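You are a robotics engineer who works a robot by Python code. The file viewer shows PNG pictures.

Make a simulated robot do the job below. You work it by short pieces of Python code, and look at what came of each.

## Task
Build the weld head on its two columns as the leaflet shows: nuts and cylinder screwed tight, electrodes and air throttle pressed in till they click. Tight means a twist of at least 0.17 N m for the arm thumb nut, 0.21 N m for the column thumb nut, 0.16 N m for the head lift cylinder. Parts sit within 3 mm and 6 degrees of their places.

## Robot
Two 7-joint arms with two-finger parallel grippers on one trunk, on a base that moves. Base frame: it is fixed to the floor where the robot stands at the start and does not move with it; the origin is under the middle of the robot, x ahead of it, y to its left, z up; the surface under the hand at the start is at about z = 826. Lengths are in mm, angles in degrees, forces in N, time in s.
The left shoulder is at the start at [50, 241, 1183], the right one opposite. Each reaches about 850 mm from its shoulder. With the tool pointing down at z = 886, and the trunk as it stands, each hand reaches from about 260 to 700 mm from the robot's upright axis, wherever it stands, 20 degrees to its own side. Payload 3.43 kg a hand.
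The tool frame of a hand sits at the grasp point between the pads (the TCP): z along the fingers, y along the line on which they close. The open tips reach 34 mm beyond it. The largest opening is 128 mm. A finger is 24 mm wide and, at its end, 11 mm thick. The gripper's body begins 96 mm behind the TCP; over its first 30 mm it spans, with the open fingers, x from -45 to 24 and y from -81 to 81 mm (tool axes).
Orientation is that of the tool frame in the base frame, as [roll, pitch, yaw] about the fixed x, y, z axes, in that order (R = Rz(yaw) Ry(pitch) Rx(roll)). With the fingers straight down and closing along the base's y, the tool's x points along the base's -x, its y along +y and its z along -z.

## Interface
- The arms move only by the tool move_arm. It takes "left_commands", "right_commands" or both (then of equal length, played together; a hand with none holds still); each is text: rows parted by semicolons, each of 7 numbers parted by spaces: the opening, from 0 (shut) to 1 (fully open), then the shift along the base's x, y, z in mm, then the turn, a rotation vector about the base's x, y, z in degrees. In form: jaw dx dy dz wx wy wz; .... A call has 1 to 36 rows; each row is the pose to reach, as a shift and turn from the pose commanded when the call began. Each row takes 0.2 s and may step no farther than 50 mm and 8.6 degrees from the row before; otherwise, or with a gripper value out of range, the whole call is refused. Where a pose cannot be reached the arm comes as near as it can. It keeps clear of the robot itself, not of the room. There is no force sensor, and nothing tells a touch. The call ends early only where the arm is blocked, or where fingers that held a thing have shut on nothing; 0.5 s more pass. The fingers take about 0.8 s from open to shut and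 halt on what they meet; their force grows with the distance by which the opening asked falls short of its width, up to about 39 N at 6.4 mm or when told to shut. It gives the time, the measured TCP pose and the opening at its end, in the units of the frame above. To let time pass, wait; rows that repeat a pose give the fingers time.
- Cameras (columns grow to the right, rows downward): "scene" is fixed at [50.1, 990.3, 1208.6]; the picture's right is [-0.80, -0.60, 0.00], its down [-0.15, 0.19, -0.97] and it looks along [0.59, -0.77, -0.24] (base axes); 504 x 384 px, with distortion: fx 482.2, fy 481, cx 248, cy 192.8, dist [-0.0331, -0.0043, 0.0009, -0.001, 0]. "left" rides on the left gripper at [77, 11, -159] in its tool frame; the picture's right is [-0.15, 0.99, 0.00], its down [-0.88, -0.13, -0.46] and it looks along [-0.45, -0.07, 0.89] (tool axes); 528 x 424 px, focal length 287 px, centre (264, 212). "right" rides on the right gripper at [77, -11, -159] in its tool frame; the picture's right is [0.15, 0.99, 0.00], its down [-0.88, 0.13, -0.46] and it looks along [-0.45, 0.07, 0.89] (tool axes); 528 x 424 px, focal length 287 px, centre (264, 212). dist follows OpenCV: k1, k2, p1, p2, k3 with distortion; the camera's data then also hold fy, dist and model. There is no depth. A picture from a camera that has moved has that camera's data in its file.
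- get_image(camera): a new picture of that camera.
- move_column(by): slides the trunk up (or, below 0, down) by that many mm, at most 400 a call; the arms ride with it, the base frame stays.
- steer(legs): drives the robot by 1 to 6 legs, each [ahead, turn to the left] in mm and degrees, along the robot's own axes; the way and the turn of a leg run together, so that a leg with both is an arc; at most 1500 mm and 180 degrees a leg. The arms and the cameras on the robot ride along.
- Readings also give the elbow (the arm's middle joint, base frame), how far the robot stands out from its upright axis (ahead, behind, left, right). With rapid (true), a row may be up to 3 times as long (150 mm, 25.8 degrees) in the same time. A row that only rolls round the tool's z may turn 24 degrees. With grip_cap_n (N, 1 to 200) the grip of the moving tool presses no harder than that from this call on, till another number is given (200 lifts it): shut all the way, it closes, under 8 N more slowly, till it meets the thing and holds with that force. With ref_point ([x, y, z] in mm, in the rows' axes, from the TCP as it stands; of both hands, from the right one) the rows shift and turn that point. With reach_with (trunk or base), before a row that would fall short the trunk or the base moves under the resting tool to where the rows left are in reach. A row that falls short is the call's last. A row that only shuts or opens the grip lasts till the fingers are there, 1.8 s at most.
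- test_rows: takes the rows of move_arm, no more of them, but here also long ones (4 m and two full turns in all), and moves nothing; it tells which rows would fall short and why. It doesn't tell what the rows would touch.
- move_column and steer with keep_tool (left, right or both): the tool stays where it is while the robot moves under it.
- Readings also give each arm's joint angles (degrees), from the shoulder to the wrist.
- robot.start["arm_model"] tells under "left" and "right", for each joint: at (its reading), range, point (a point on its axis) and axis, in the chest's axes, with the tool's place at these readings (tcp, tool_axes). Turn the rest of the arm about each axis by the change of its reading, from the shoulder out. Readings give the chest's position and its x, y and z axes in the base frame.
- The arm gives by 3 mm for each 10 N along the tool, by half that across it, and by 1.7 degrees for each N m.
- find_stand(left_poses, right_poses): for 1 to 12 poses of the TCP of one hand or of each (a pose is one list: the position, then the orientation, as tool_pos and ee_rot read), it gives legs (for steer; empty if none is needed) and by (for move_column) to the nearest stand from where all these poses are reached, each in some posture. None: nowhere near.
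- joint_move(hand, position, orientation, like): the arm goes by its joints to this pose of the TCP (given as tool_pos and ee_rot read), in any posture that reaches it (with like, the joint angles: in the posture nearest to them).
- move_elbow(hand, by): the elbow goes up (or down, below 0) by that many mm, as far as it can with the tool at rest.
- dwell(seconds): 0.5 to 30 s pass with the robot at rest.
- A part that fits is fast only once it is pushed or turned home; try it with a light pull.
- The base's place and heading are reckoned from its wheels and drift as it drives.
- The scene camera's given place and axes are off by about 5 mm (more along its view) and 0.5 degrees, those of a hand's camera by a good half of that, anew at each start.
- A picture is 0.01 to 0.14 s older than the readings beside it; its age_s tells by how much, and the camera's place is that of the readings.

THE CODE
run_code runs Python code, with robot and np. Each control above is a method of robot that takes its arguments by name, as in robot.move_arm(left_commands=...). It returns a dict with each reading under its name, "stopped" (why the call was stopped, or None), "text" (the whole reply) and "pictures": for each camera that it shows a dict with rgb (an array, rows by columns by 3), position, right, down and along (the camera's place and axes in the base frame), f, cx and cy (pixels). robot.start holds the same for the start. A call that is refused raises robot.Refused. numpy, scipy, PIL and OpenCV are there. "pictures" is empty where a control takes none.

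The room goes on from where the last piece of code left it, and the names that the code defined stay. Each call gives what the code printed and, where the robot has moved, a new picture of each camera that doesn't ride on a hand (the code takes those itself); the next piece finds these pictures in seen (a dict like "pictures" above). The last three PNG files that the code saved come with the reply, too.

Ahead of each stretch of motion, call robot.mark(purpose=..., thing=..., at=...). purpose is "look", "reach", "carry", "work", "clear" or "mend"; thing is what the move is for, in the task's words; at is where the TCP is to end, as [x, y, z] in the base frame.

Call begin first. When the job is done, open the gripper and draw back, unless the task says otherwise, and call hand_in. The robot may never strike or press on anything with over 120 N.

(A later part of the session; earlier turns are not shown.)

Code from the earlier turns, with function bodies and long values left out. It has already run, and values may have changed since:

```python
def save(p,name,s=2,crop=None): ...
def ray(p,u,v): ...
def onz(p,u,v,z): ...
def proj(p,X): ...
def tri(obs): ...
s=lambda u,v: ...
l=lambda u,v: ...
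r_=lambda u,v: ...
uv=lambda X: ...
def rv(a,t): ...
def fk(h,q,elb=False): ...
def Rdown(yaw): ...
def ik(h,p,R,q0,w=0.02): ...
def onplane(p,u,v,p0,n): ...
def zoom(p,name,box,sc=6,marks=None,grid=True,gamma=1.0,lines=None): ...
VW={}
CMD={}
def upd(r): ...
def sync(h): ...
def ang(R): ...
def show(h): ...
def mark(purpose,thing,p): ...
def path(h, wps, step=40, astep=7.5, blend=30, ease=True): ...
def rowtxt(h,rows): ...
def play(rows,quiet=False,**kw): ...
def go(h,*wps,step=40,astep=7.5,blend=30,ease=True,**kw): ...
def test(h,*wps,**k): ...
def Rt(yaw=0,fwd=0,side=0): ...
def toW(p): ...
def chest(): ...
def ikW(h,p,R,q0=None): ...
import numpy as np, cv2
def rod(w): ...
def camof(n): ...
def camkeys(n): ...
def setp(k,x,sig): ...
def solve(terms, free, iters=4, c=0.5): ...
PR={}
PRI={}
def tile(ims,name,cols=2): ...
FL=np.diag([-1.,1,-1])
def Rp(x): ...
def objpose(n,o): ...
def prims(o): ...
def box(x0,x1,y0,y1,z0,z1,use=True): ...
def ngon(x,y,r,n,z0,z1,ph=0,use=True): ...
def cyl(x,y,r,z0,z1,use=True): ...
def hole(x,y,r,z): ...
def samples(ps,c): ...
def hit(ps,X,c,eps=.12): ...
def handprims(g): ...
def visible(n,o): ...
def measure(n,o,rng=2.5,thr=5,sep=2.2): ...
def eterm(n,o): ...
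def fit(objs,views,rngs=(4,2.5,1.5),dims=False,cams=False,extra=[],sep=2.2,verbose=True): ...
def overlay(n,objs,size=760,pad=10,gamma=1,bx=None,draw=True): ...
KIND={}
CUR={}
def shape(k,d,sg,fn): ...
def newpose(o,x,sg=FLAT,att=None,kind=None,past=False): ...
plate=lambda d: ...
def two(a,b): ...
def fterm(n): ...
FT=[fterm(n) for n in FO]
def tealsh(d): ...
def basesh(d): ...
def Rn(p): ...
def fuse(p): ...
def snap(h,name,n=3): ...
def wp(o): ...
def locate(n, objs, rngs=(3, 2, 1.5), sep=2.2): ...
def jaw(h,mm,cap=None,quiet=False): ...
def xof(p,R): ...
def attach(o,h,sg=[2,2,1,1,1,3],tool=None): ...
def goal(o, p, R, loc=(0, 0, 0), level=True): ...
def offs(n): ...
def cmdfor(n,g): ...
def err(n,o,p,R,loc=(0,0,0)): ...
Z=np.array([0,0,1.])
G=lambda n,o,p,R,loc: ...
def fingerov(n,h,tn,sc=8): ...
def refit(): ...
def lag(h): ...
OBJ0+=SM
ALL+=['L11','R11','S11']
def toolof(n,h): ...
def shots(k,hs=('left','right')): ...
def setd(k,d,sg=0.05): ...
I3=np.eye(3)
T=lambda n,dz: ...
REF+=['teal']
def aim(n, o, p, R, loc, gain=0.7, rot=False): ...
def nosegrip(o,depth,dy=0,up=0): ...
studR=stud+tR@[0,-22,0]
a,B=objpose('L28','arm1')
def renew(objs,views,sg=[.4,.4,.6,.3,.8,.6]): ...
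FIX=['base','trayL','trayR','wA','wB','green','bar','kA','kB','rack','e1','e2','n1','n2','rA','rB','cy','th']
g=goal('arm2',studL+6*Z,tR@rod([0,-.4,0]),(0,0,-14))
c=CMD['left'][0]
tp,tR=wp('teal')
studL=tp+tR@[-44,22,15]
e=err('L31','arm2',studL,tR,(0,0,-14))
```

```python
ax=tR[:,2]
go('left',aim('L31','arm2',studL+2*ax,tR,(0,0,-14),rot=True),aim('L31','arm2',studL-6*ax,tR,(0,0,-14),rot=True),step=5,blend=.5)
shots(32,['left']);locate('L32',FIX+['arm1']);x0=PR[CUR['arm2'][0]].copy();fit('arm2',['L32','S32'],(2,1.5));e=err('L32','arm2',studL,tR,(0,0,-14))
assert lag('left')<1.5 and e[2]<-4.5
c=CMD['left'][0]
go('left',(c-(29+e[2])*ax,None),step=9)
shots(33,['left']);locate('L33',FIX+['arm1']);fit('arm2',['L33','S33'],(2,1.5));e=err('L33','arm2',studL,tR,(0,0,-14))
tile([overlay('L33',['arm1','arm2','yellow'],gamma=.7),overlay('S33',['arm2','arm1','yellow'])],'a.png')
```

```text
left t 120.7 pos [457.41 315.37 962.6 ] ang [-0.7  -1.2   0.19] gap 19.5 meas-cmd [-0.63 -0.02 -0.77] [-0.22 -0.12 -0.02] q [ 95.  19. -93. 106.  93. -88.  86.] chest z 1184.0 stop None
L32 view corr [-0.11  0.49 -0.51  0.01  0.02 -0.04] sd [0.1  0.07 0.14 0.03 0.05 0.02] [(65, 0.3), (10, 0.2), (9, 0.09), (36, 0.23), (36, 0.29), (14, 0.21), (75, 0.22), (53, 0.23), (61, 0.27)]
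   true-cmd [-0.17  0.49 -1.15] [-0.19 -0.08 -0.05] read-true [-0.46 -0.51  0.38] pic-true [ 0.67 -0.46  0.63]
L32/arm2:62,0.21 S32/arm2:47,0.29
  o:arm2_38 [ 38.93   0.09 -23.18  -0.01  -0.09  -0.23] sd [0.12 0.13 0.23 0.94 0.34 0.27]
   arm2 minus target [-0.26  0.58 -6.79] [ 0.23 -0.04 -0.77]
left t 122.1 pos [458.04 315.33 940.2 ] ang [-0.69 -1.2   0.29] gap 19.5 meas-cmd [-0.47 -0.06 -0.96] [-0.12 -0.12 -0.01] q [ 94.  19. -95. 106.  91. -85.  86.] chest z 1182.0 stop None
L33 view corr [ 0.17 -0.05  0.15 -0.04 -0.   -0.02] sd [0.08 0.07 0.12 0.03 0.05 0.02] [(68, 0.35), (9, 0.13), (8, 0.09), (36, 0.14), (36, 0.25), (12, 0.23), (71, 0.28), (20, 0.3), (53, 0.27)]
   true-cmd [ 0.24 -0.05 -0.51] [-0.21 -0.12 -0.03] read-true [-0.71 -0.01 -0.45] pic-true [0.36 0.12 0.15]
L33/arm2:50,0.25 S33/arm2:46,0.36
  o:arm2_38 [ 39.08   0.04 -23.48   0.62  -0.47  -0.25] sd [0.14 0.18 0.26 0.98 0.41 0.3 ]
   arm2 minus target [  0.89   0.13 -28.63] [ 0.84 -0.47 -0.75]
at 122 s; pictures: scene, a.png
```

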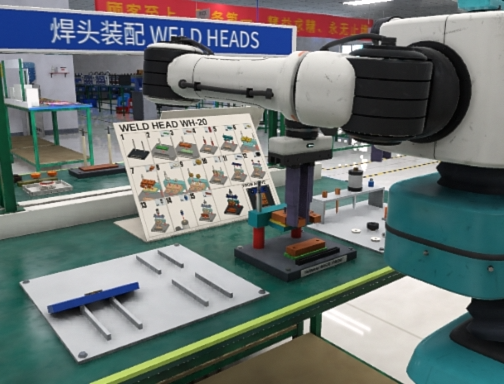

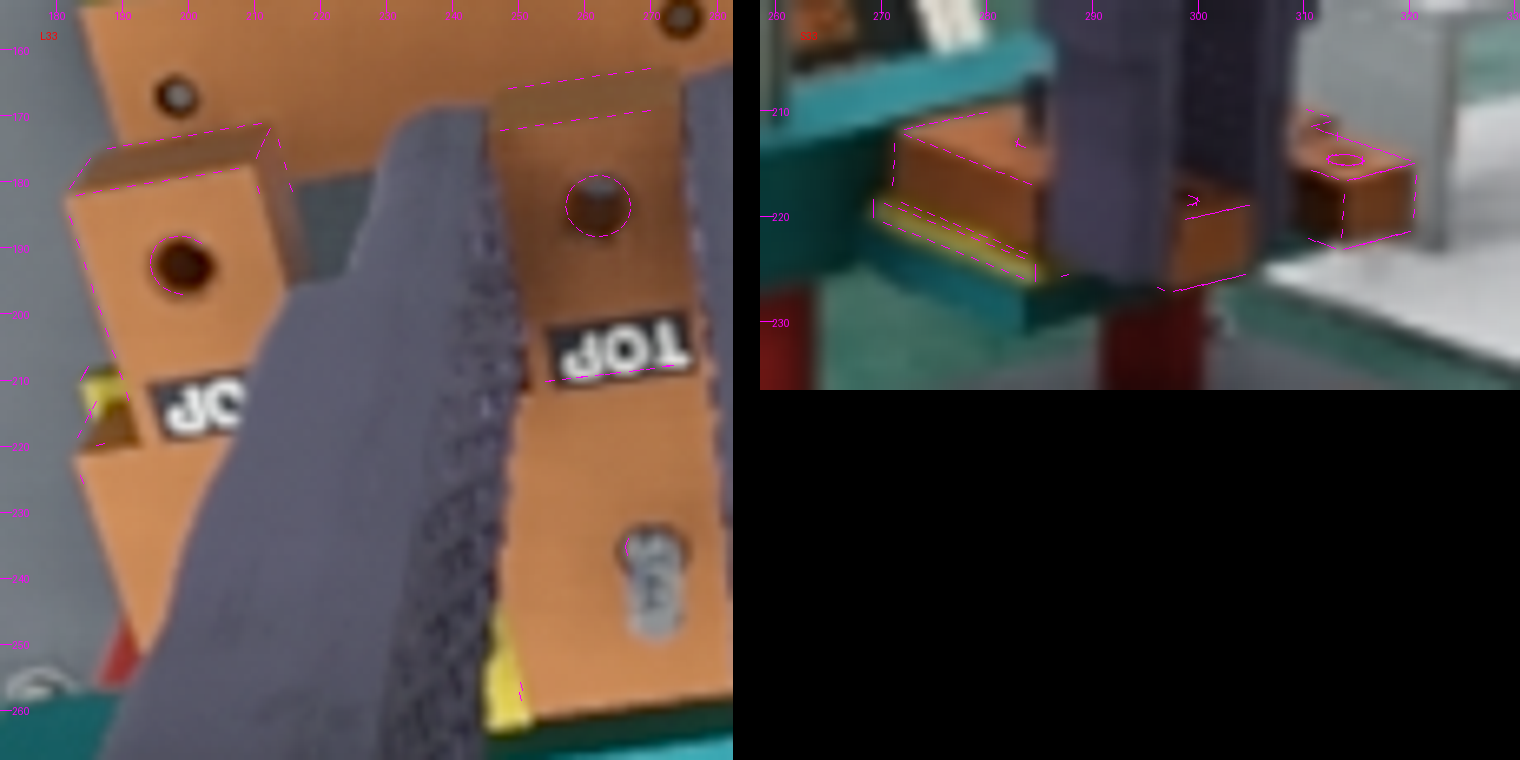

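```python
c=CMD['left'][0];a,B=objpose('L33','arm2')
mark('clear','second electrode arm',c+[0,0,50])
jaw('left',30,quiet=True)
newpose('arm2',[a[0],a[1],917.4,0,-1.2,xof(a,B)[5]],[.4,.4,.5,.2,.5,1])
def bluegrip(depth,dx=0,up=0):
    p,R=wp('blue');return p+R@[dx,0,35.5-depth+up],R@Rt(-90)
g=bluegrip(5,0,60);wa=wp('wA')[0];print(g[0],ikW('left',*g,[80,50,-90,70,100,-90,-70]),wa)
mark('reach','first washer',[*wa[:2],861])
play({'left':path('left',[([c[0],c[1],995],None),([480,480,1000],Rt(-30),45),(*g,48)],blend=35),
      'right':path('right',[([*wa[:2],885],Rt(0),38)],step=15,astep=4)})
shots(34);locate('L34',['trayL','blue']);locate('R34',FIX)
save(VW['L34'],'a.png',2.5);save(VW['R34'],'b.png',2.5)
```

```text
[570.28 711.92 925.39] (array([  88.,   40.,  -95.,   44.,   95., -108.,  -87.]), 0.0) [437.89  84.48 829.39]
left t 126.5 pos [570.42 711.9  926.2 ] ang [-91.09  24.     0.35] gap 46.6 meas-cmd [ 0.15 -0.02  0.81] [-0.07 -0.06  0.09] q [  86.   40.  -94.   43.   94. -108.  -87.] chest z 1188.5 stop None
right t 126.5 pos [436.85  85.71 884.6 ] ang [ 0.1 -0.1 -0.3] gap 38.7 meas-cmd [-1.03  1.23 -0.4 ] [-0.3 -0.1  0.1] q [  92.   51. -106.  122.  -97.   77. -109.] chest z 1188.5 stop None
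L34 view corr [ 0.63  0.28 -0.07  0.04 -0.06  0.04] sd [0.13 0.12 0.15 0.06 0.06 0.05] [(18, 0.16), (121, 0.26)]
   true-cmd [1.11 0.45 0.29] [-0.02 -0.14  0.15] read-true [-0.97 -0.47  0.53] pic-true [-0.3  -0.09 -0.39]
R34 view corr [ 0.22 -0.07 -0.13  0.04  0.01 -0.02] sd [0.06 0.09 0.05 0.04 0.06 0.02] [(58, 0.34), (9, 0.47), (36, 0.36), (36, 0.14), (37, 0.32), (55, 0.3), (57, 0.41), (64, 0.43)]
   true-cmd [ 0.15  0.83 -0.66] [-0.21 -0.07  0.01] read-true [-1.19  0.4   0.26] pic-true [ 0.75 -0.27  0.01]
at 127 s; pictures: scene, a.png, b.png
```

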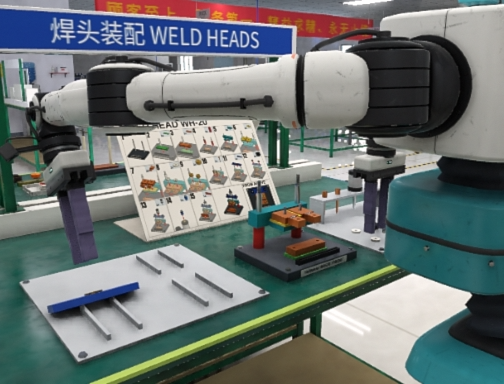

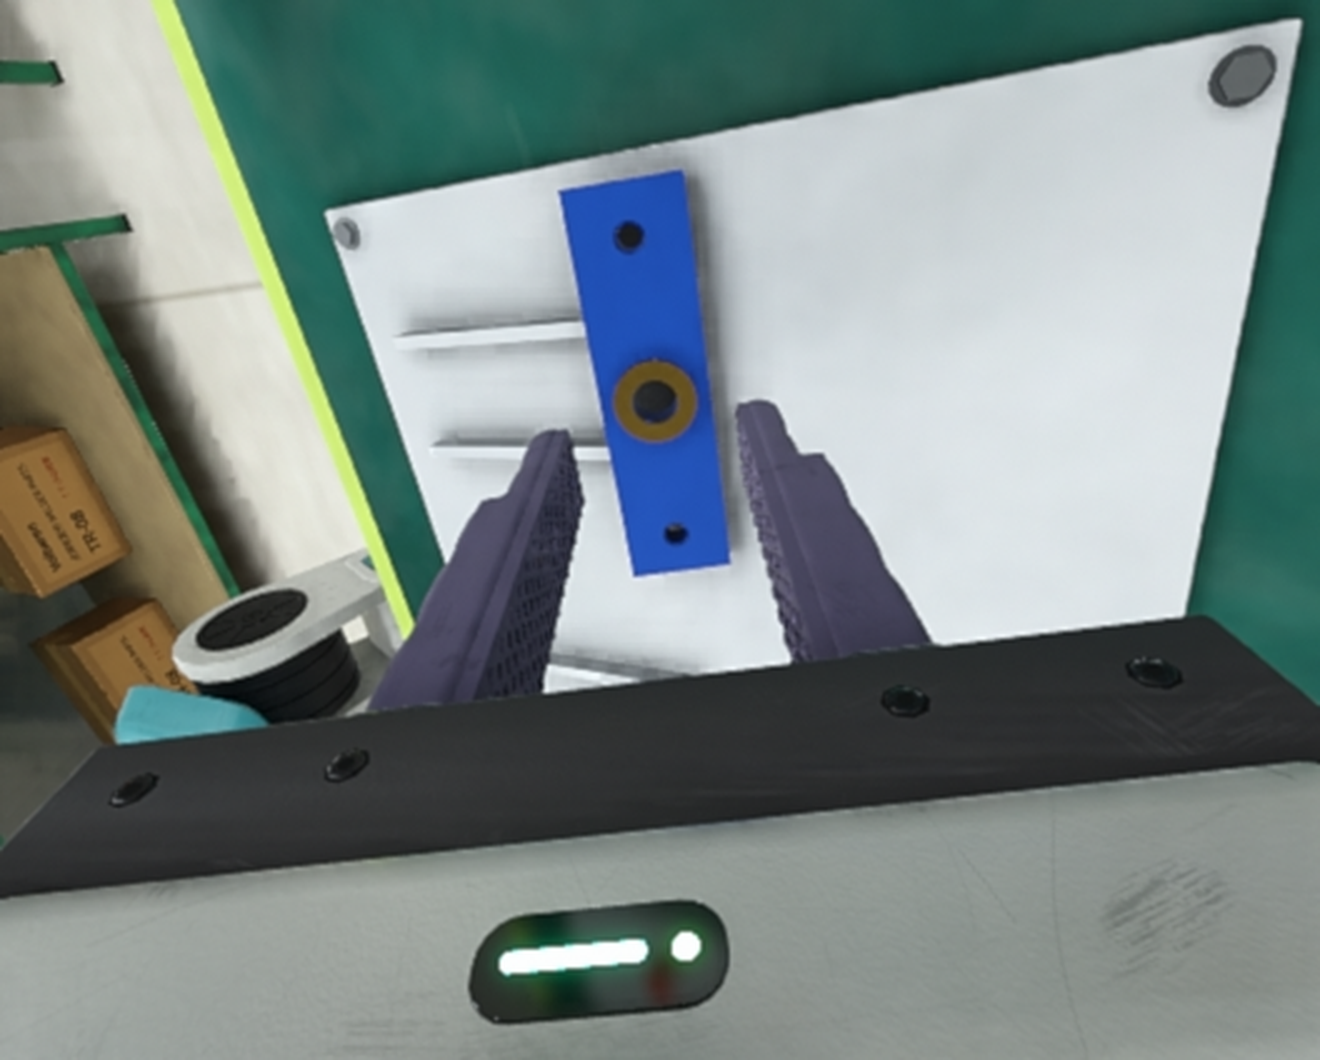

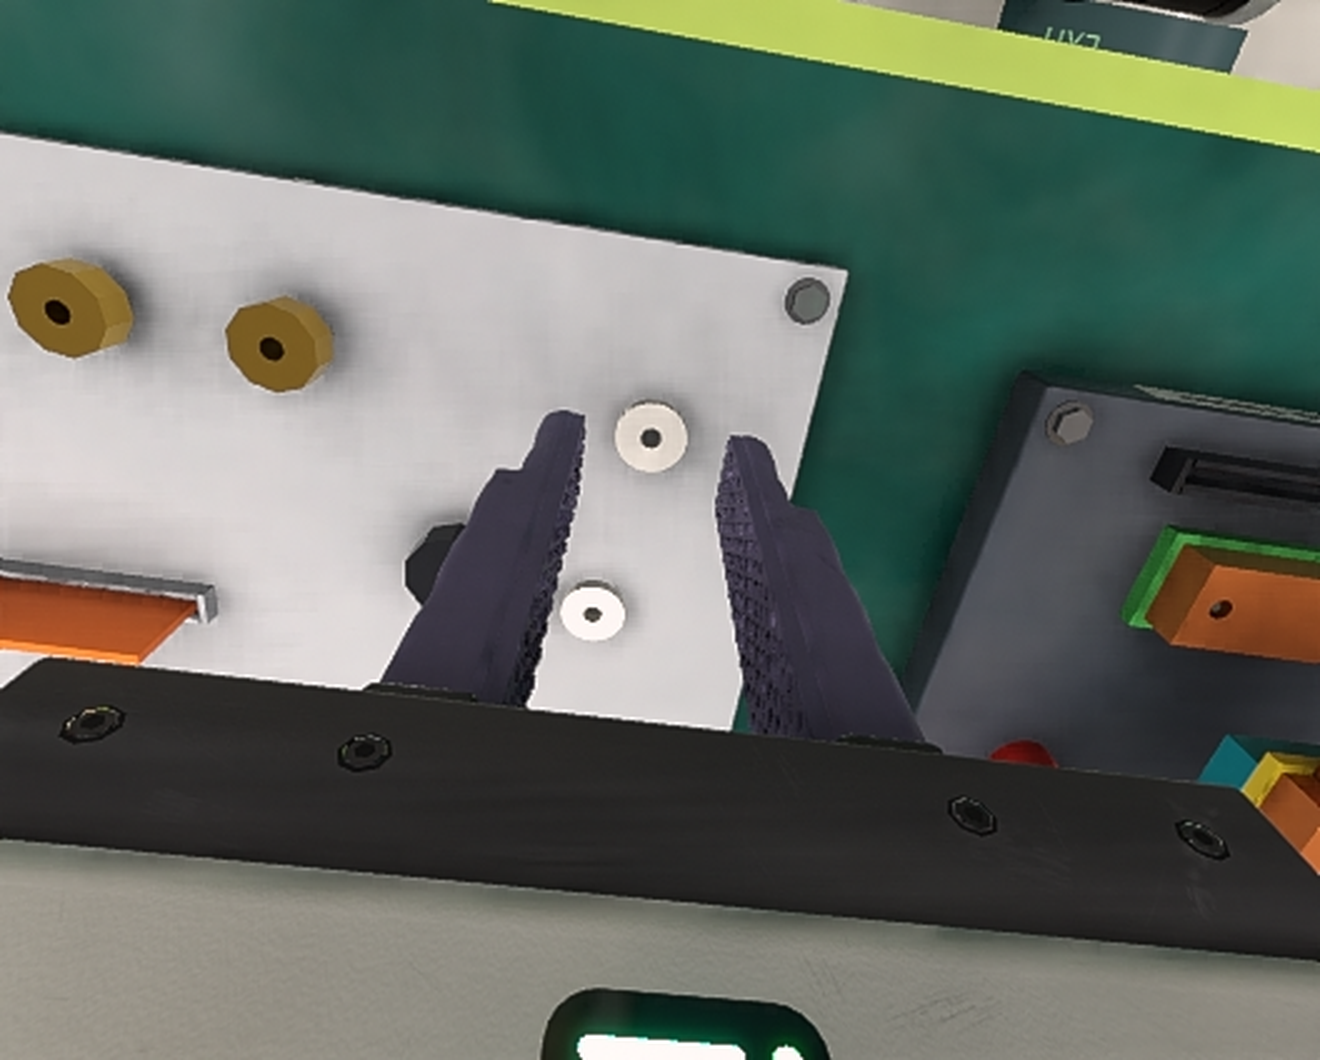

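```python
FT=FT[:2]
ALL+=['R12','R14','R15','R16','L21','L22','L24','L29','R29','L34','R34']
OBJ0=[o for o in OBJ0 if o not in('teal','yellow','arm1','arm2')]
refit()
for o in['wA','wB','n1','n2','kA','kB','blue','bar','green','trayR','trayL','e1','e2','cy','th']: print(o,PR[CUR[o][0]],PR['d:'+KIND[o]])
wa=wp('wA')[0]
go('right',(*cmdfor('R34',(np.array([*wa[:2],wa[2]+31.5]),Rt(0))),34),step=12)
shots(35,['right']);locate('R35',FIX)
tile([overlay('R35',['wA'],pad=30),overlay('S35',['wA'],pad=14)],'a.png')
```

```text
base [542.26 292.66 837.88   0.01   0.01  -0.17] cL [ 1.6   2.35  0.83 -0.04 -0.19  0.17 -0.24 -0.1   0.05 -0.25] cR [ 1.82 -0.33  5.67 -0.02  0.08  0.2   0.05 -0.02 -0.04  0.17] [11.68 34.11  0.54] 46
wA [437.96  84.46 829.3    0.     0.     0.  ] [11.15  2.82  3.  ]
wB [504.73  73.37 829.38   0.     0.     0.  ] [11.15  2.82  3.  ]
n1 [423.57 -22.45 840.37   0.     0.     1.82] [12.44 11.02  3.08]
n2 [421.88 -78.19 840.52   0.     0.     7.89] [12.44 11.02  3.08]
kA [490.63  26.93 840.15   0.     0.    -1.41] [14.86 10.63  4.  ]
kB [ 433.85 -142.8   840.35    0.      0.     -6.69] [14.86 10.63  4.  ]
blue [533.29 712.55 842.88  -0.06  24.15  -1.14] [ 39.66 143.53  11.76  54.98   4.11  14.6    7.79   3.16]
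bar [456.25 292.79 858.32   0.1   -0.01  -0.26] [27.99 85.96 13.81 33.96  2.95]
green [456.3  292.56 843.97  -0.    -0.01  -0.14] [34.05 92.01  5.74 34.01  2.97]
trayR [531.52 -37.33 823.75  -0.    -0.01  -0.2 ] [299.97 339.74   3.  ]
trayL [543.8  622.48 823.74  -0.01  -0.01  -0.22] [319.82 340.11   3.  ]
e1 [621.47  62.33 901.55   0.     0.     0.  ] [ 6.7  14.41  2.5  50.  ]
e2 [621.23  12.36 901.73   0.     0.     0.  ] [ 6.7  14.41  2.5  50.  ]
cy [620.96 -57.64 951.15   0.     0.     0.  ] [19.62  9.28  8.71 54.52  2.96  7.5 ]
th [ 620.66 -127.54  909.75    0.      0.      0.  ] [ 4.97  8.21  7.75 17.  ]
right t 127.6 pos [437.97  83.   861.5 ] ang [ 0.1 -0.  -0.3] gap 35.6 meas-cmd [ 0.13 -0.7   0.09] [-0.5  -0.09  0.13] q [  89.   51. -108.  120. -100.   75. -109.] chest z 1188.5 stop None
R35 view corr [-0.06  0.88 -0.38  0.04 -0.03 -0.02] sd [0.04 0.07 0.05 0.03 0.06 0.02] [(51, 0.28), (7, 0.33), (36, 0.37), (28, 0.26), (32, 0.25), (48, 0.22), (58, 0.16), (30, 0.14)]
   true-cmd [-0.56  0.21 -0.17] [-0.38 -0.03  0.07] read-true [ 0.68 -0.92  0.26] pic-true [-0.55 -0.85  0.5 ]
at 128 s; pictures: scene, a.png
```

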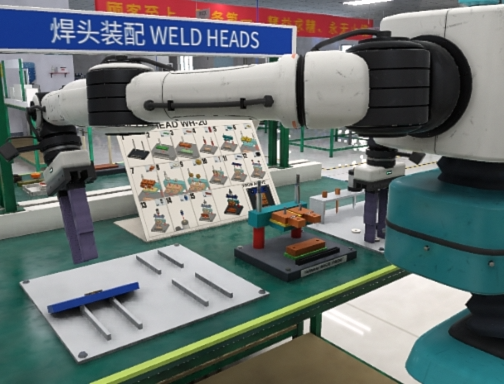

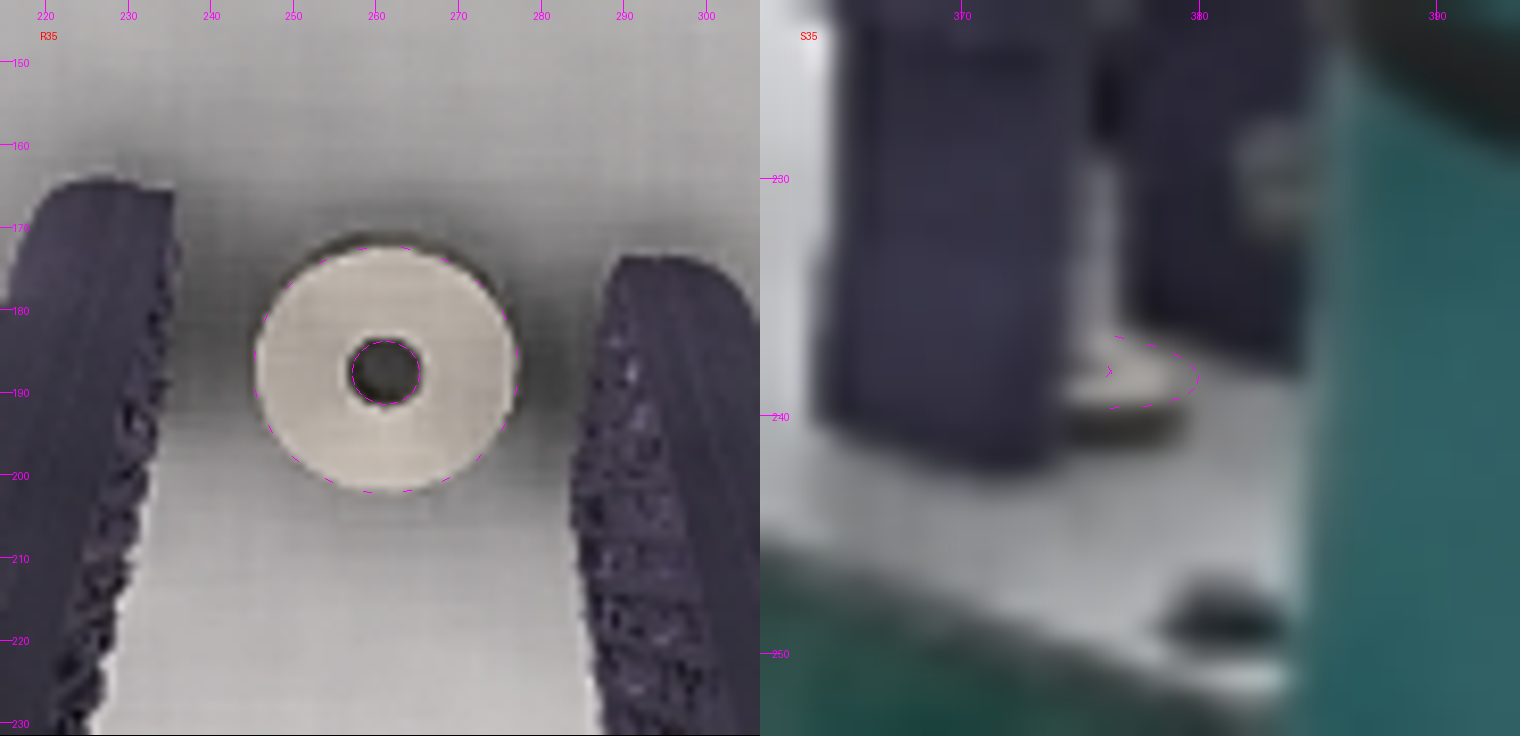

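```python
setp('d:washer',[11.1,3,5],[.1,.2,0])
c=CMD['right'][0]+[.2,0,-.7]
play({'right':[(c,CMD['right'][1],28/128),(c,CMD['right'][1],0)]},grip_cap_n=15)
a,B=toolof('R35','right');attach('wA','right',[1,.3,.4,1,1,0],tool=(a+[.2,0,-.7],B))
tp,tR=wp('teal');studL=tp+tR@[-44,22,15];studR=tp+tR@[-44,-22,15]
g=goal('wA',studL+45*Z,tR,(0,0,-5))
mark('carry','first washer',[*g[0][:2],953])
go('right',(c+[0,0,70],None),([485,210,1015],None),g,blend=40)
shots(36,['right']);FIX.remove('wA');locate('R36',FIX)
renew(['teal','yellow','arm1'],['R36','S36','S34','R34']);fit(['teal','yellow','arm1','arm2'],['R36','S34','R34'],(2,1.5));fit('wA',['R36','S36'])
overlay('R36',['arm1','arm2','teal','wA','yellow'],size=1400,gamma=.8).save('a.png')
```

```text
right t 129.0 pos [438.09  82.93 860.8 ] ang [-0.  -0.2 -0.1] gap 20.2 meas-cmd [ 0.05 -0.77  0.09] [-0.3  -0.28  0.03] q [  89.   51. -107.  120. -100.   75. -109.] chest z 1188.5 stop None
wA in hand [  0.51   0.64 -31.24   0.18  -0.05  -0.04]
right t 131.7 pos [ 495.99  313.16 1010.7 ] ang [-0.1 -1.3 -0.2] gap 20.2 meas-cmd [-0.6  -1.34 -3.15] [-0.01 -0.14  0.05] q [ 103.    8.  -94.   88.  -79.   88. -100.] chest z 1188.6 stop None
R36 view corr [ 0.42  1.06  0.52 -0.05 -0.05  0.04] sd [0.13 0.09 0.12 0.03 0.04 0.02] [(105, 0.27), (20, 0.21), (12, 0.27), (36, 0.15), (30, 0.31), (30, 0.9), (18, 0.22), (14, 0.1), (45, 0.18), (3, 0.32), (8, 0.62)]
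   true-cmd [ 0.    0.54 -1.47] [-0.01 -0.21  0.05] read-true [-0.6  -1.88 -1.69] pic-true [-0.25 -0.24  0.64]
R36/teal:81,0.34 R36/yellow:32,0.22 R36/arm1:90,0.38 R36/arm2:93,0.53 S34/teal:104,0.32 S34/yellow:28,0.26 S34/arm1:79,0.44 S34/arm2:85,0.31 R34/teal:6,0.42
  o:arm1_45 [497.82 271.52 917.53  -0.11  -1.46   0.36] sd [0.1  0.12 0.19 0.28 0.33 0.2 ]
  o:arm2_41 [498.11 315.01 917.39  -0.01  -1.62  -0.96] sd [0.1  0.15 0.18 0.19 0.3  0.24]
  o:teal_43 [542.09 292.85 918.52   0.03  -1.16  -0.24] sd [0.12 0.1  0.17 0.14 0.21 0.11]
  o:yellow_44 [498.56 293.28 903.51   0.17  -1.81  -0.18] sd [0.17 0.12 0.28 0.28 0.54 0.36]
R36/wA:25,0.27 S36/wA:3,0.28
  o:wA_42 [ -0.67   0.04 -31.3    0.16  -0.08  -0.04] sd [0.19 0.12 0.37 0.97 0.89 0.  ]
at 132 s; pictures: scene, a.png
```

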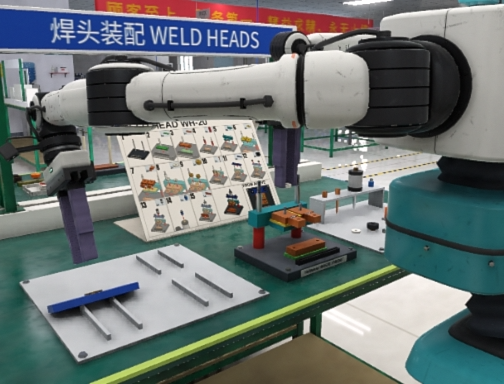

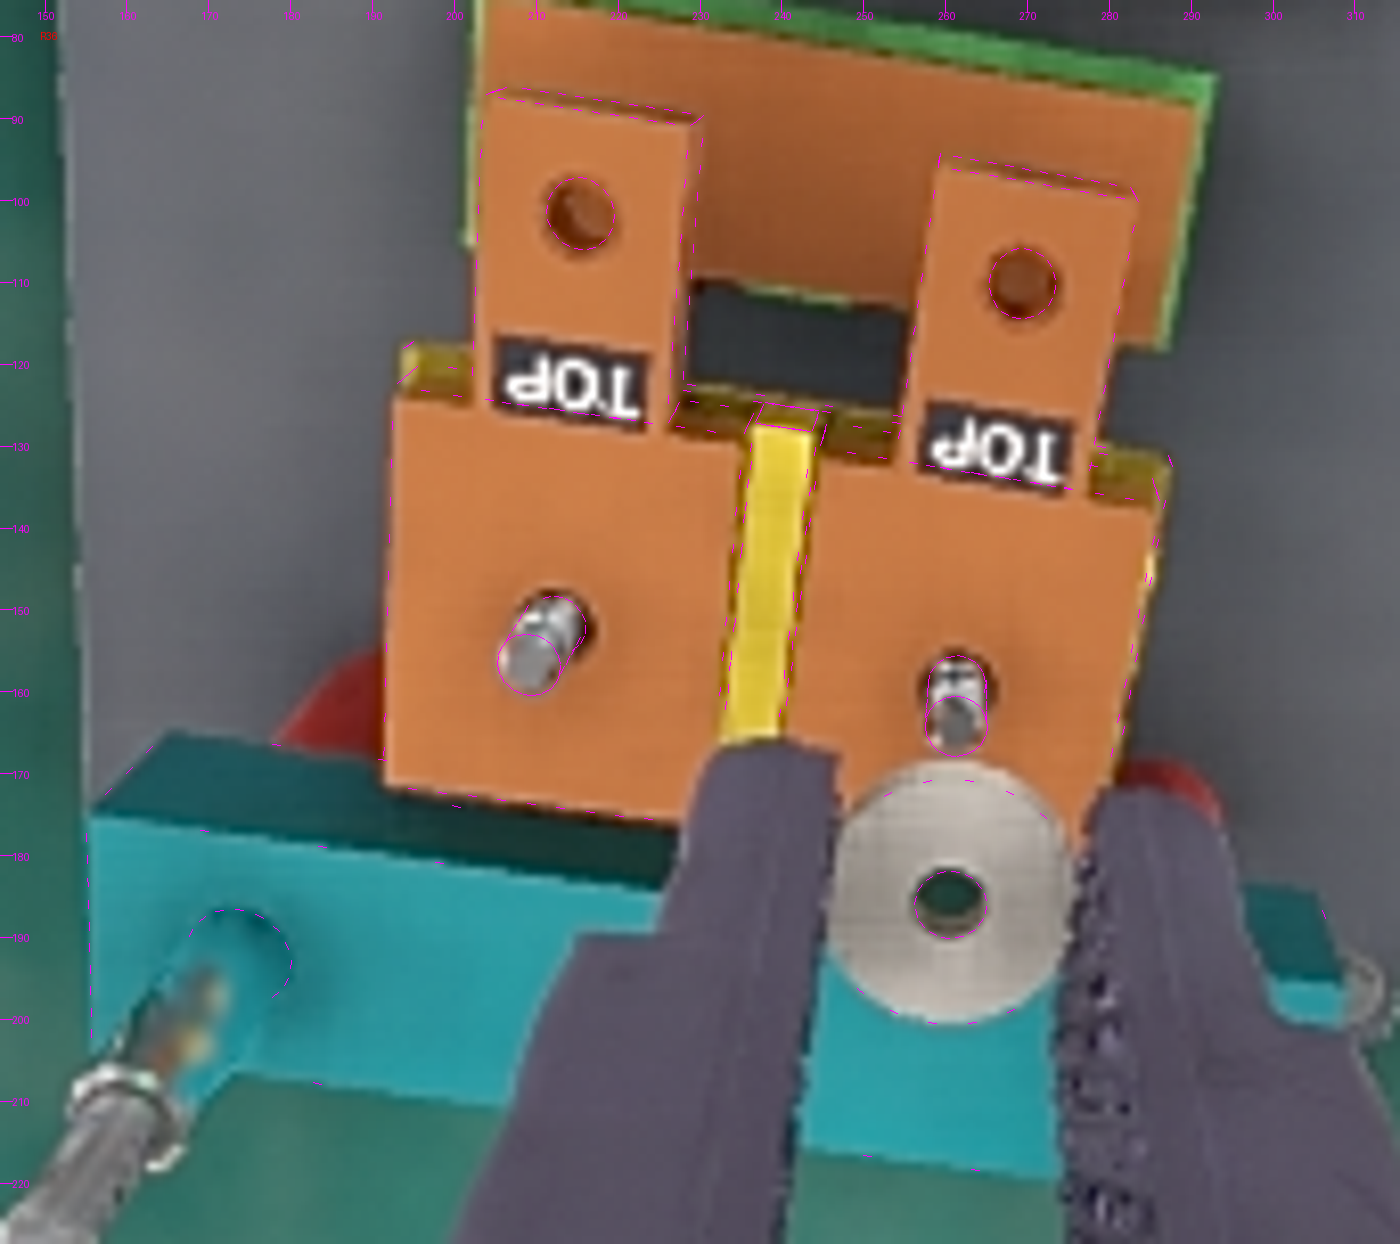

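```python
ASM=['teal','yellow','arm1','arm2']
tp,tR=wp('teal');studL=tp+tR@[-44,22,15];studR=tp+tR@[-44,-22,15];ax=tR[:,2]
go('right',G('R36','wA',studL+3*ax,tR,(0,0,-5)),step=18)
shots(37,['right']);locate('R37',FIX+ASM);e=err('R37','wA',studL,tR,(0,0,-5))
im1=overlay('R37',['wA'],pad=12,gamma=.8)
assert np.hypot(*e[:2])<1.5
go('right',aim('R37','wA',studL+1.5*ax,tR,(0,0,-5)),aim('R37','wA',studL-4.5*ax,tR,(0,0,-5)),step=5,blend=.5)
shots(38,['right']);locate('R38',FIX+ASM);e=err('R38','wA',studL,tR,(0,0,-5))
tile([im1,overlay('R38',['wA'],pad=12,gamma=.8)],'a.png')
```

```text
right t 133.0 pos [497.97 314.29 973.6 ] ang [-0.  -1.3 -0.1] gap 20.2 meas-cmd [ 0.16 -0.23  0.19] [ 0.02 -0.43  0.25] q [  99.    8.  -97.   89.  -82.   84. -100.] chest z 1188.6 stop None
R37 view corr [-0.12  0.26  0.    0.06 -0.01 -0.03] sd [0.07 0.05 0.12 0.02 0.04 0.02] [(91, 0.46), (10, 0.34), (10, 0.39), (36, 0.09), (25, 0.54), (24, 0.85), (5, 0.1), (3, 1.1), (7, 0.4), (57, 0.4), (27, 0.21), (82, 0.5), (93, 0.39)]
   true-cmd [-0.18 -0.36 -0.13] [ 0.06 -0.41  0.18] read-true [0.35 0.14 0.32] pic-true [-0.11 -0.66 -0.32]
   wA minus target [-0.12 -0.86  4.34] [ 0.07 -0.2   0.14]
right t 134.1 pos [499.2  314.71 964.7 ] ang [-0.1 -1.3 -0.2] gap 20.2 meas-cmd [ 1.25 -0.41  0.12] [-0.08 -0.43  0.15] q [  98.    8.  -98.   89.  -83.   84. -100.] chest z 1188.6 stop None
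R38 view corr [0.14 0.71 0.62 0.03 0.03 0.03] sd [0.06 0.05 0.11 0.02 0.04 0.02] [(80, 0.29), (10, 0.12), (10, 0.39), (31, 0.17), (25, 0.36), (24, 0.6), (3, 0.1), (3, 0.56), (7, 0.52), (58, 0.34), (28, 0.34), (120, 0.29), (88, 0.38)]
   true-cmd [ 0.36  0.19 -0.3 ] [-0.01 -0.39  0.15] read-true [ 0.88 -0.6   0.42] pic-true [-1.16 -0.82 -1.65]
   wA minus target [ 0.56  0.25 -4.67] [-0.01 -0.18  0.1 ]
at 134 s; pictures: scene, a.png
```

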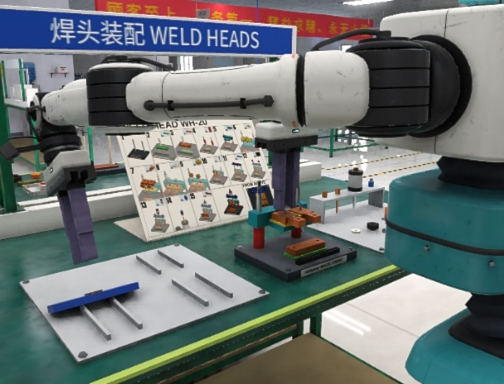

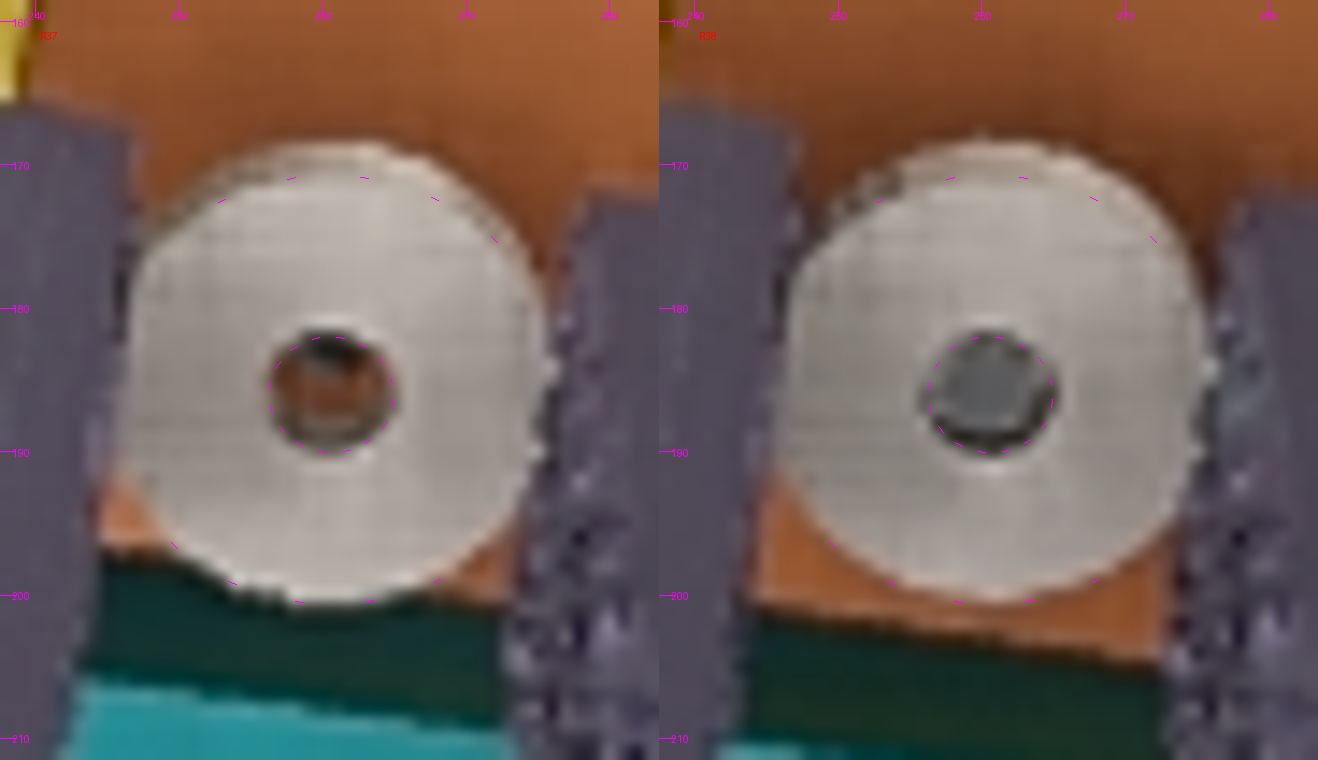

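```python
c=CMD['right'][0]
go('right',(c+[-.2,-.1,-10],None),step=7)
assert lag('right')<2
c=CMD['right'][0]
mark('clear','first washer',c+[0,0,45])
jaw('right',30,quiet=True)
newpose('wA',[*(studL-10*ax),0,-1.2,0],[.5,.5,.6,0,0,0])
wb=wp('wB')[0]
mark('reach','second washer',[*wb[:2],860.3])
go('right',([c[0]-3,c[1],1000],None),([492,200,1000],Rt(0)),([*wb[:2],930],None),([*wb[:2],872],None),blend=30)
shots(39,['right']);locate('R39',FIX)
g=(np.array([wb[0],wb[1],wb[2]+31.1]),Rt(0))
go('right',cmdfor('R39',g),step=10)
jaw('right',0,15)
attach('wB','right',[1.5,.3,.4,1,1,0],tool=(g[0],I3));FIX.remove('wB')
g=goal('wB',studR+5*ax,tR,(0,0,-5));c=CMD['right'][0]
mark('carry','second washer',[*g[0][:2],953])
go('right',(c+[0,0,70],None),([492,195,1000],None),([*g[0][:2],1000],g[1]),g,blend=30)
shots(40,['right']);locate('R40',FIX+ASM);fit('wB',['R40','S40']);fit('wA',['R40','S40','S39']);e=err('R40','wB',studR,tR,(0,0,-5))
tile([overlay('R40',['wA','wB'],pad=12,gamma=.8),overlay('S40',['wA','wB','arm1','arm2'],pad=12,gamma=.8)],'a.png')
```

```text
right t 135.2 pos [497.72 315.26 955.  ] ang [-0.1 -1.2 -0.1] gap 20.2 meas-cmd [-0.04  0.24  0.42] [ 0.02 -0.33  0.15] q [  97.    8.  -98.   89.  -84.   83. -100.] chest z 1188.6 stop None
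right t 138.7 pos [505.52  73.41 872.3 ] ang [-0.  -0.2 -0.1] gap 30.0 meas-cmd [0.79 0.04 0.3 ] [-0.1 -0.2 -0. ] q [  91.   47. -106.  106.  -94.   75. -120.] chest z 1188.1 stop None
R39 view corr [-0.69  0.28  0.36  0.01 -0.01 -0.  ] sd [0.06 0.06 0.08 0.04 0.06 0.02] [(28, 0.38), (4, 0.12), (36, 0.18), (6, 0.22), (50, 0.27), (48, 0.31), (22, 0.14), (22, 0.33)]
   true-cmd [-0.06  0.12  0.67] [-0.11 -0.17 -0.05] read-true [ 0.86 -0.07 -0.37] pic-true [ 0.53 -0.49 -0.34]
right t 139.5 pos [505.34  74.5  859.8 ] ang [-0.  -0.2 -0.1] gap 30.0 meas-cmd [ 0.55  1.25 -0.01] [-0.21 -0.37 -0.05] q [  90.   46. -107.  105.  -95.   74. -120.] chest z 1188.2 stop None
right t 140.7 pos [504.93  74.09 859.8 ] ang [ 0.1 -0.2 -0.1] gap 20.8 meas-cmd [ 0.14  0.83 -0.01] [-0.21 -0.37  0.05] q [  90.   46. -107.  106.  -95.   74. -120.] chest z 1188.2 stop None
wB in hand [  0.    0.  -31.1   0.    0.    0. ]
right t 143.1 pos [498.47 270.42 974.2 ] ang [-0.  -1.2 -0.1] gap 20.8 meas-cmd [ 1.6  -0.59  0.49] [-0.13 -0.04  0.24] q [  99.   16.  -97.   95.  -83.   85. -101.] chest z 1188.7 stop None
R40 view corr [-0.2   0.38 -0.59  0.   -0.03  0.06] sd [0.08 0.06 0.1  0.03 0.04 0.02] [(80, 0.36), (10, 0.34), (10, 0.32), (22, 0.36), (38, 0.19), (42, 0.11), (7, 0.12), (11, 0.09), (3, 0.12), (5, 0.63), (4, 0.26), (47, 0.32), (34, 0.26), (82, 0.35), (93, 0.32)]
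   true-cmd [ 0.68 -0.15 -0.28] [-0.12 -0.04  0.25] read-true [ 0.92 -0.44  0.77] pic-true [-0.52 -0.33  0.4 ]
R40/wB:28,0.31 S40/wB:4,0.43
  o:wB_47 [  0.27   0.03 -31.11   0.01  -0.25   0.  ] sd [0.18 0.11 0.36 0.96 0.88 0.  ]
R40/wA:19,0.25 S40/wA:19,0.21 S39/wA:19,0.24
  o:wA_46 [498.43 314.86 922.46   0.    -1.2    0.  ] sd [0.17 0.12 0.22 0.   0.   0.  ]
   wB minus target [ 0.89 -0.19  4.72] [-0.11 -0.29  0.25]
at 143 s; pictures: scene, a.png
```

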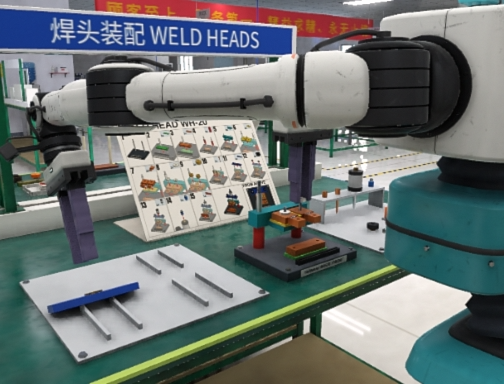

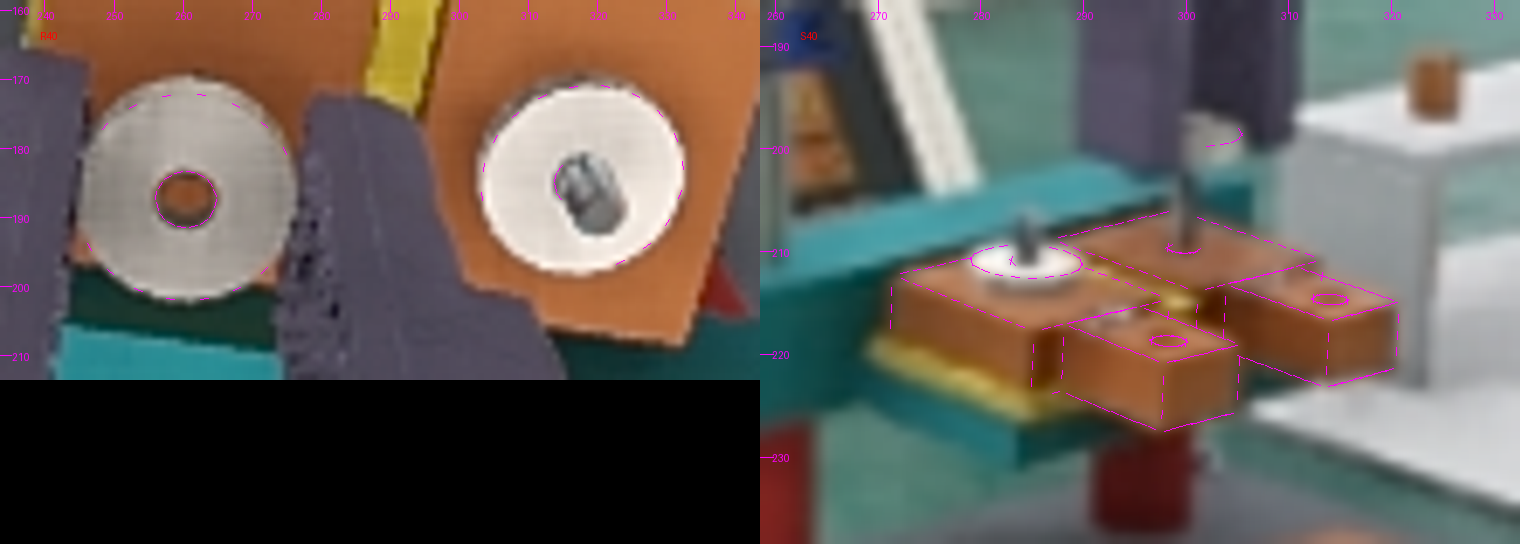

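```python
go('right',aim('R40','wB',studR+1.5*ax,tR,(0,0,-5)),aim('R40','wB',studR-4.5*ax,tR,(0,0,-5)),step=5,blend=.5)
shots(41,['right']);locate('R41',FIX+ASM);fit('wB','R41',(2,));e=err('R41','wB',studR,tR,(0,0,-5))
overlay('R41',['wB'],pad=12,gamma=.8).save('a.png')
```

```text
right t 144.2 pos [497.15 271.11 965.1 ] ang [ 0.1 -1.2 -0.2] gap 20.8 meas-cmd [ 0.84 -0.04  0.61] [-0.23 -0.04  0.34] q [  98.   16.  -97.   96.  -84.   84. -101.] chest z 1188.7 stop None
R41 view corr [-0.39  0.4  -0.05  0.    0.05 -0.03] sd [0.06 0.06 0.1  0.03 0.04 0.02] [(76, 0.38), (10, 0.19), (10, 0.31), (22, 0.32), (36, 0.29), (26, 0.2), (5, 0.1), (4, 0.45), (4, 0.18), (5, 0.43), (39, 0.3), (31, 0.28), (102, 0.34), (103, 0.31)]
   true-cmd [0.46 0.44 0.02] [-0.14 -0.02  0.29] read-true [ 0.38 -0.48  0.59] pic-true [ 0.4  -0.33 -0.48]
R41/wB:30,0.37
  o:wB_47 [  0.3    0.02 -31.07  -0.04   0.16   0.  ] sd [0.18 0.11 0.39 0.95 0.88 0.  ]
   wB minus target [ 0.1   0.51 -4.16] [-0.18  0.14  0.29]
at 144 s; pictures: scene, a.png
```

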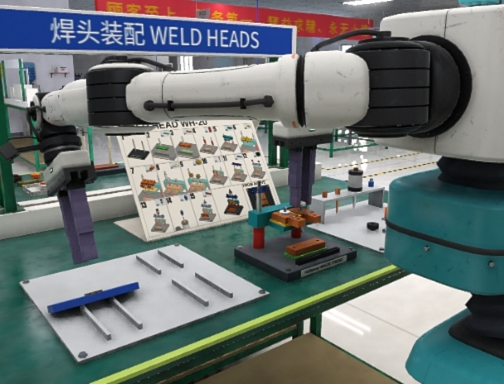

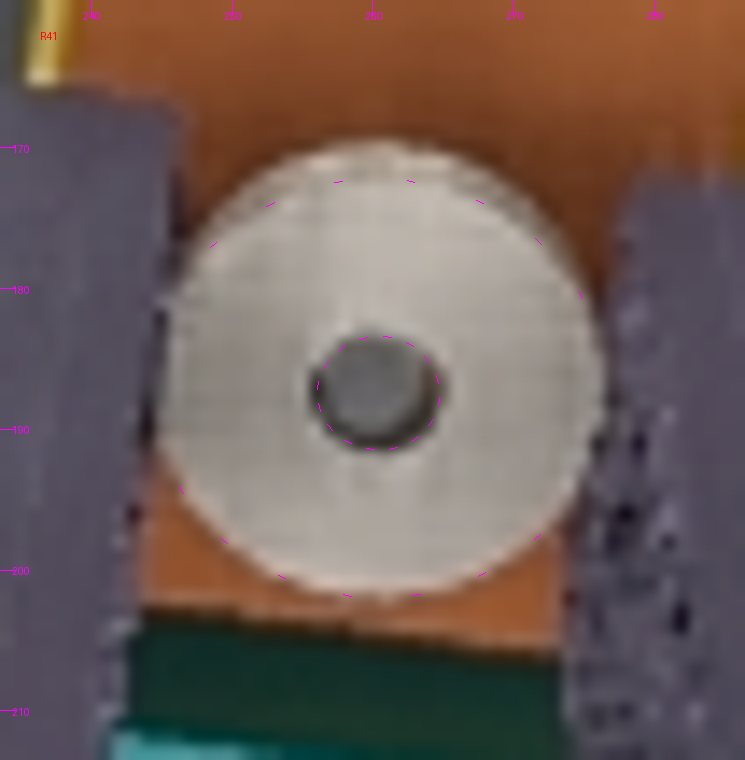

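```python
c=CMD['right'][0]
go('right',(c+[.2,-.3,-10.3],None),step=7)
assert lag('right')<2
c=CMD['right'][0]
mark('clear','second washer',c+[0,0,40])
jaw('right',30,quiet=True)
newpose('wB',[*(studR-10*ax),0,-1.2,0],[.5,.5,.6,0,0,0])
n1=wp('n1')[0];ph=PR[CUR['n1'][0]][5]
mark('reach','first arm thumb nut',[*n1[:2],865.5])
go('right',([c[0]-3,c[1],1000],None),([470,180,995],Rt(ph),38),([*n1[:2],930],None),([*n1[:2],882],None),blend=30)
shots(42,['right']);locate('R42',FIX);fit(['n1','n2','kB'],['R42','R34','R35','R14','R16'],(1.5,1.5),dims=True)
n1=wp('n1')[0];ph=PR[CUR['n1'][0]][5]
g=(n1+[0,0,25.0],Rt(ph))
go('right',cmdfor('R42',g),step=10)
jaw('right',0,15)
attach('n1','right',[1.5,.3,.4,1,1,3],tool=(g[0],g[1]@FL));FIX.remove('n1')
g=goal('n1',studL+5*ax,tR@rod([0,0,60]),(0,0,-16));c=CMD['right'][0]
mark('carry','first arm thumb nut',[*g[0][:2],965])
go('right',(c+[0,0,60],None),([480,200,1010],Rt(45)),([*g[0][:2],1005],g[1]),g,blend=30)
shots(43,['right']);locate('R43',FIX+ASM);fit('n1',['R43','S43']);fit('wB',['R43','S43','S42']);e=err('R43','n1',studL,tR@rod([0,0,60]),(0,0,-16))
tile([overlay('R43',['n1','wA','wB','arm1','arm2'],pad=12,gamma=.8),overlay('S43',['n1','wA','wB','arm1','arm2'],pad=12,gamma=.8)],'a.png')
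```

```text
right t 145.2 pos [496.81 271.23 954.1 ] ang [ 0.1 -1.1 -0.2] gap 20.8 meas-cmd [ 0.3   0.38 -0.09] [-0.23  0.06  0.34] q [  97.   16.  -98.   96.  -85.   83. -101.] chest z 1188.7 stop None
right t 148.9 pos [424.36 -21.74 881.7 ] ang [2.  0.1 0.1] gap 36.9 meas-cmd [ 0.79  0.71 -0.3 ] [0.1  0.1  0.18] q [  93.   72. -108.  124.  -98.   77. -130.] chest z 1188.8 stop None
R42 view corr [-0.38  0.78  0.23  0.03  0.01 -0.  ] sd [0.08 0.07 0.11 0.04 0.07 0.03] [(12, 0.92), (18, 0.34), (9, 0.13), (57, 0.26), (54, 0.23), (55, 0.15)]
   true-cmd [-0.33  0.74 -0.18] [0.17 0.05 0.01] read-true [ 1.12 -0.02 -0.12] pic-true [-0.37 -1.53 -0.34]
R42/n1:54,0.11 R42/n2:55,0.10 R42/kB:58,0.10 R34/n1:57,0.09 R34/n2:63,0.06 R35/n1:58,0.11 R35/n2:30,0.09 R14/n1:63,0.13 R14/n2:48,0.13 R14/kB:46,0.15 R16/n1:31,0.14 R16/n2:55,0.17 R16/kB:53,0.14
  d:black [14.91 11.04  4.11] sd [0.05 0.26 0.07]
  d:brass [12.44 11.19  3.17] sd [0.02 0.12 0.03]
  o:kB_25 [ 433.84 -142.79  840.46    0.      0.     -6.95] sd [0.07 0.09 0.18 0.   0.   1.29]
  o:n1_26 [423.57 -22.47 840.43   0.     0.     1.3 ] sd [0.04 0.04 0.08 0.   0.   1.02]
  o:n2_27 [421.88 -78.21 840.53   0.     0.     7.51] sd [0.04 0.05 0.1  0.   0.   0.92]
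right t 150.0 pos [424.57 -23.75 866.5 ] ang [ 1.4  -0.3  -0.09] gap 36.9 meas-cmd [ 0.67 -0.55  0.89] [ 0.07 -0.25  0.1 ] q [  90.   71. -108.  123. -100.   75. -128.] chest z 1188.8 stop None
right t 151.2 pos [424.47 -23.78 866.5 ] ang [ 1.4  -0.3  -0.09] gap 24.3 meas-cmd [ 0.57 -0.57  0.89] [ 0.07 -0.25  0.1 ] q [  90.   71. -108.  123. -100.   75. -128.] chest z 1188.8 stop None
n1 in hand [  0.   0. -25.   0.   0.   0.]
right t 154.2 pos [497.42 316.01 977.9 ] ang [60.09 -1.35  0.15] gap 24.3 meas-cmd [ 0.46  1.   -0.73] [ 0.11 -0.2   0.33] q [  98.    8.  -95.   89.  -84.   86. -160.] chest z 1189.0 stop None
R43 view corr [ 0.51 -0.12  0.09  0.08  0.09  0.  ] sd [0.07 0.05 0.12 0.03 0.04 0.03] [(86, 0.39), (8, 0.15), (38, 0.14), (48, 0.3), (9, 0.18), (76, 0.36), (84, 0.22), (72, 0.65), (82, 0.2)]
   true-cmd [ 0.66  0.6  -1.18] [ 0.18 -0.07  0.26] read-true [-0.2   0.4   0.45] pic-true [-0.81 -0.15 -0.63]
R43/n1:48,0.20 S43/n1:3,0.35
  o:n1_49 [ -0.48  -0.04 -25.13   0.24   0.05   0.33] sd [0.16 0.1  0.37 0.8  0.67 1.92]
R43/wB:26,0.18 S43/wB:9,0.08 S42/wB:9,0.10
  o:wB_48 [497.56 271.11 922.62   0.    -1.2    0.  ] sd [0.11 0.1  0.31 0.   0.   0.  ]
   n1 minus target [0.35 0.32 3.69] [0.25 0.16 0.59]
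at 154 s; pictures: scene, a.png
```

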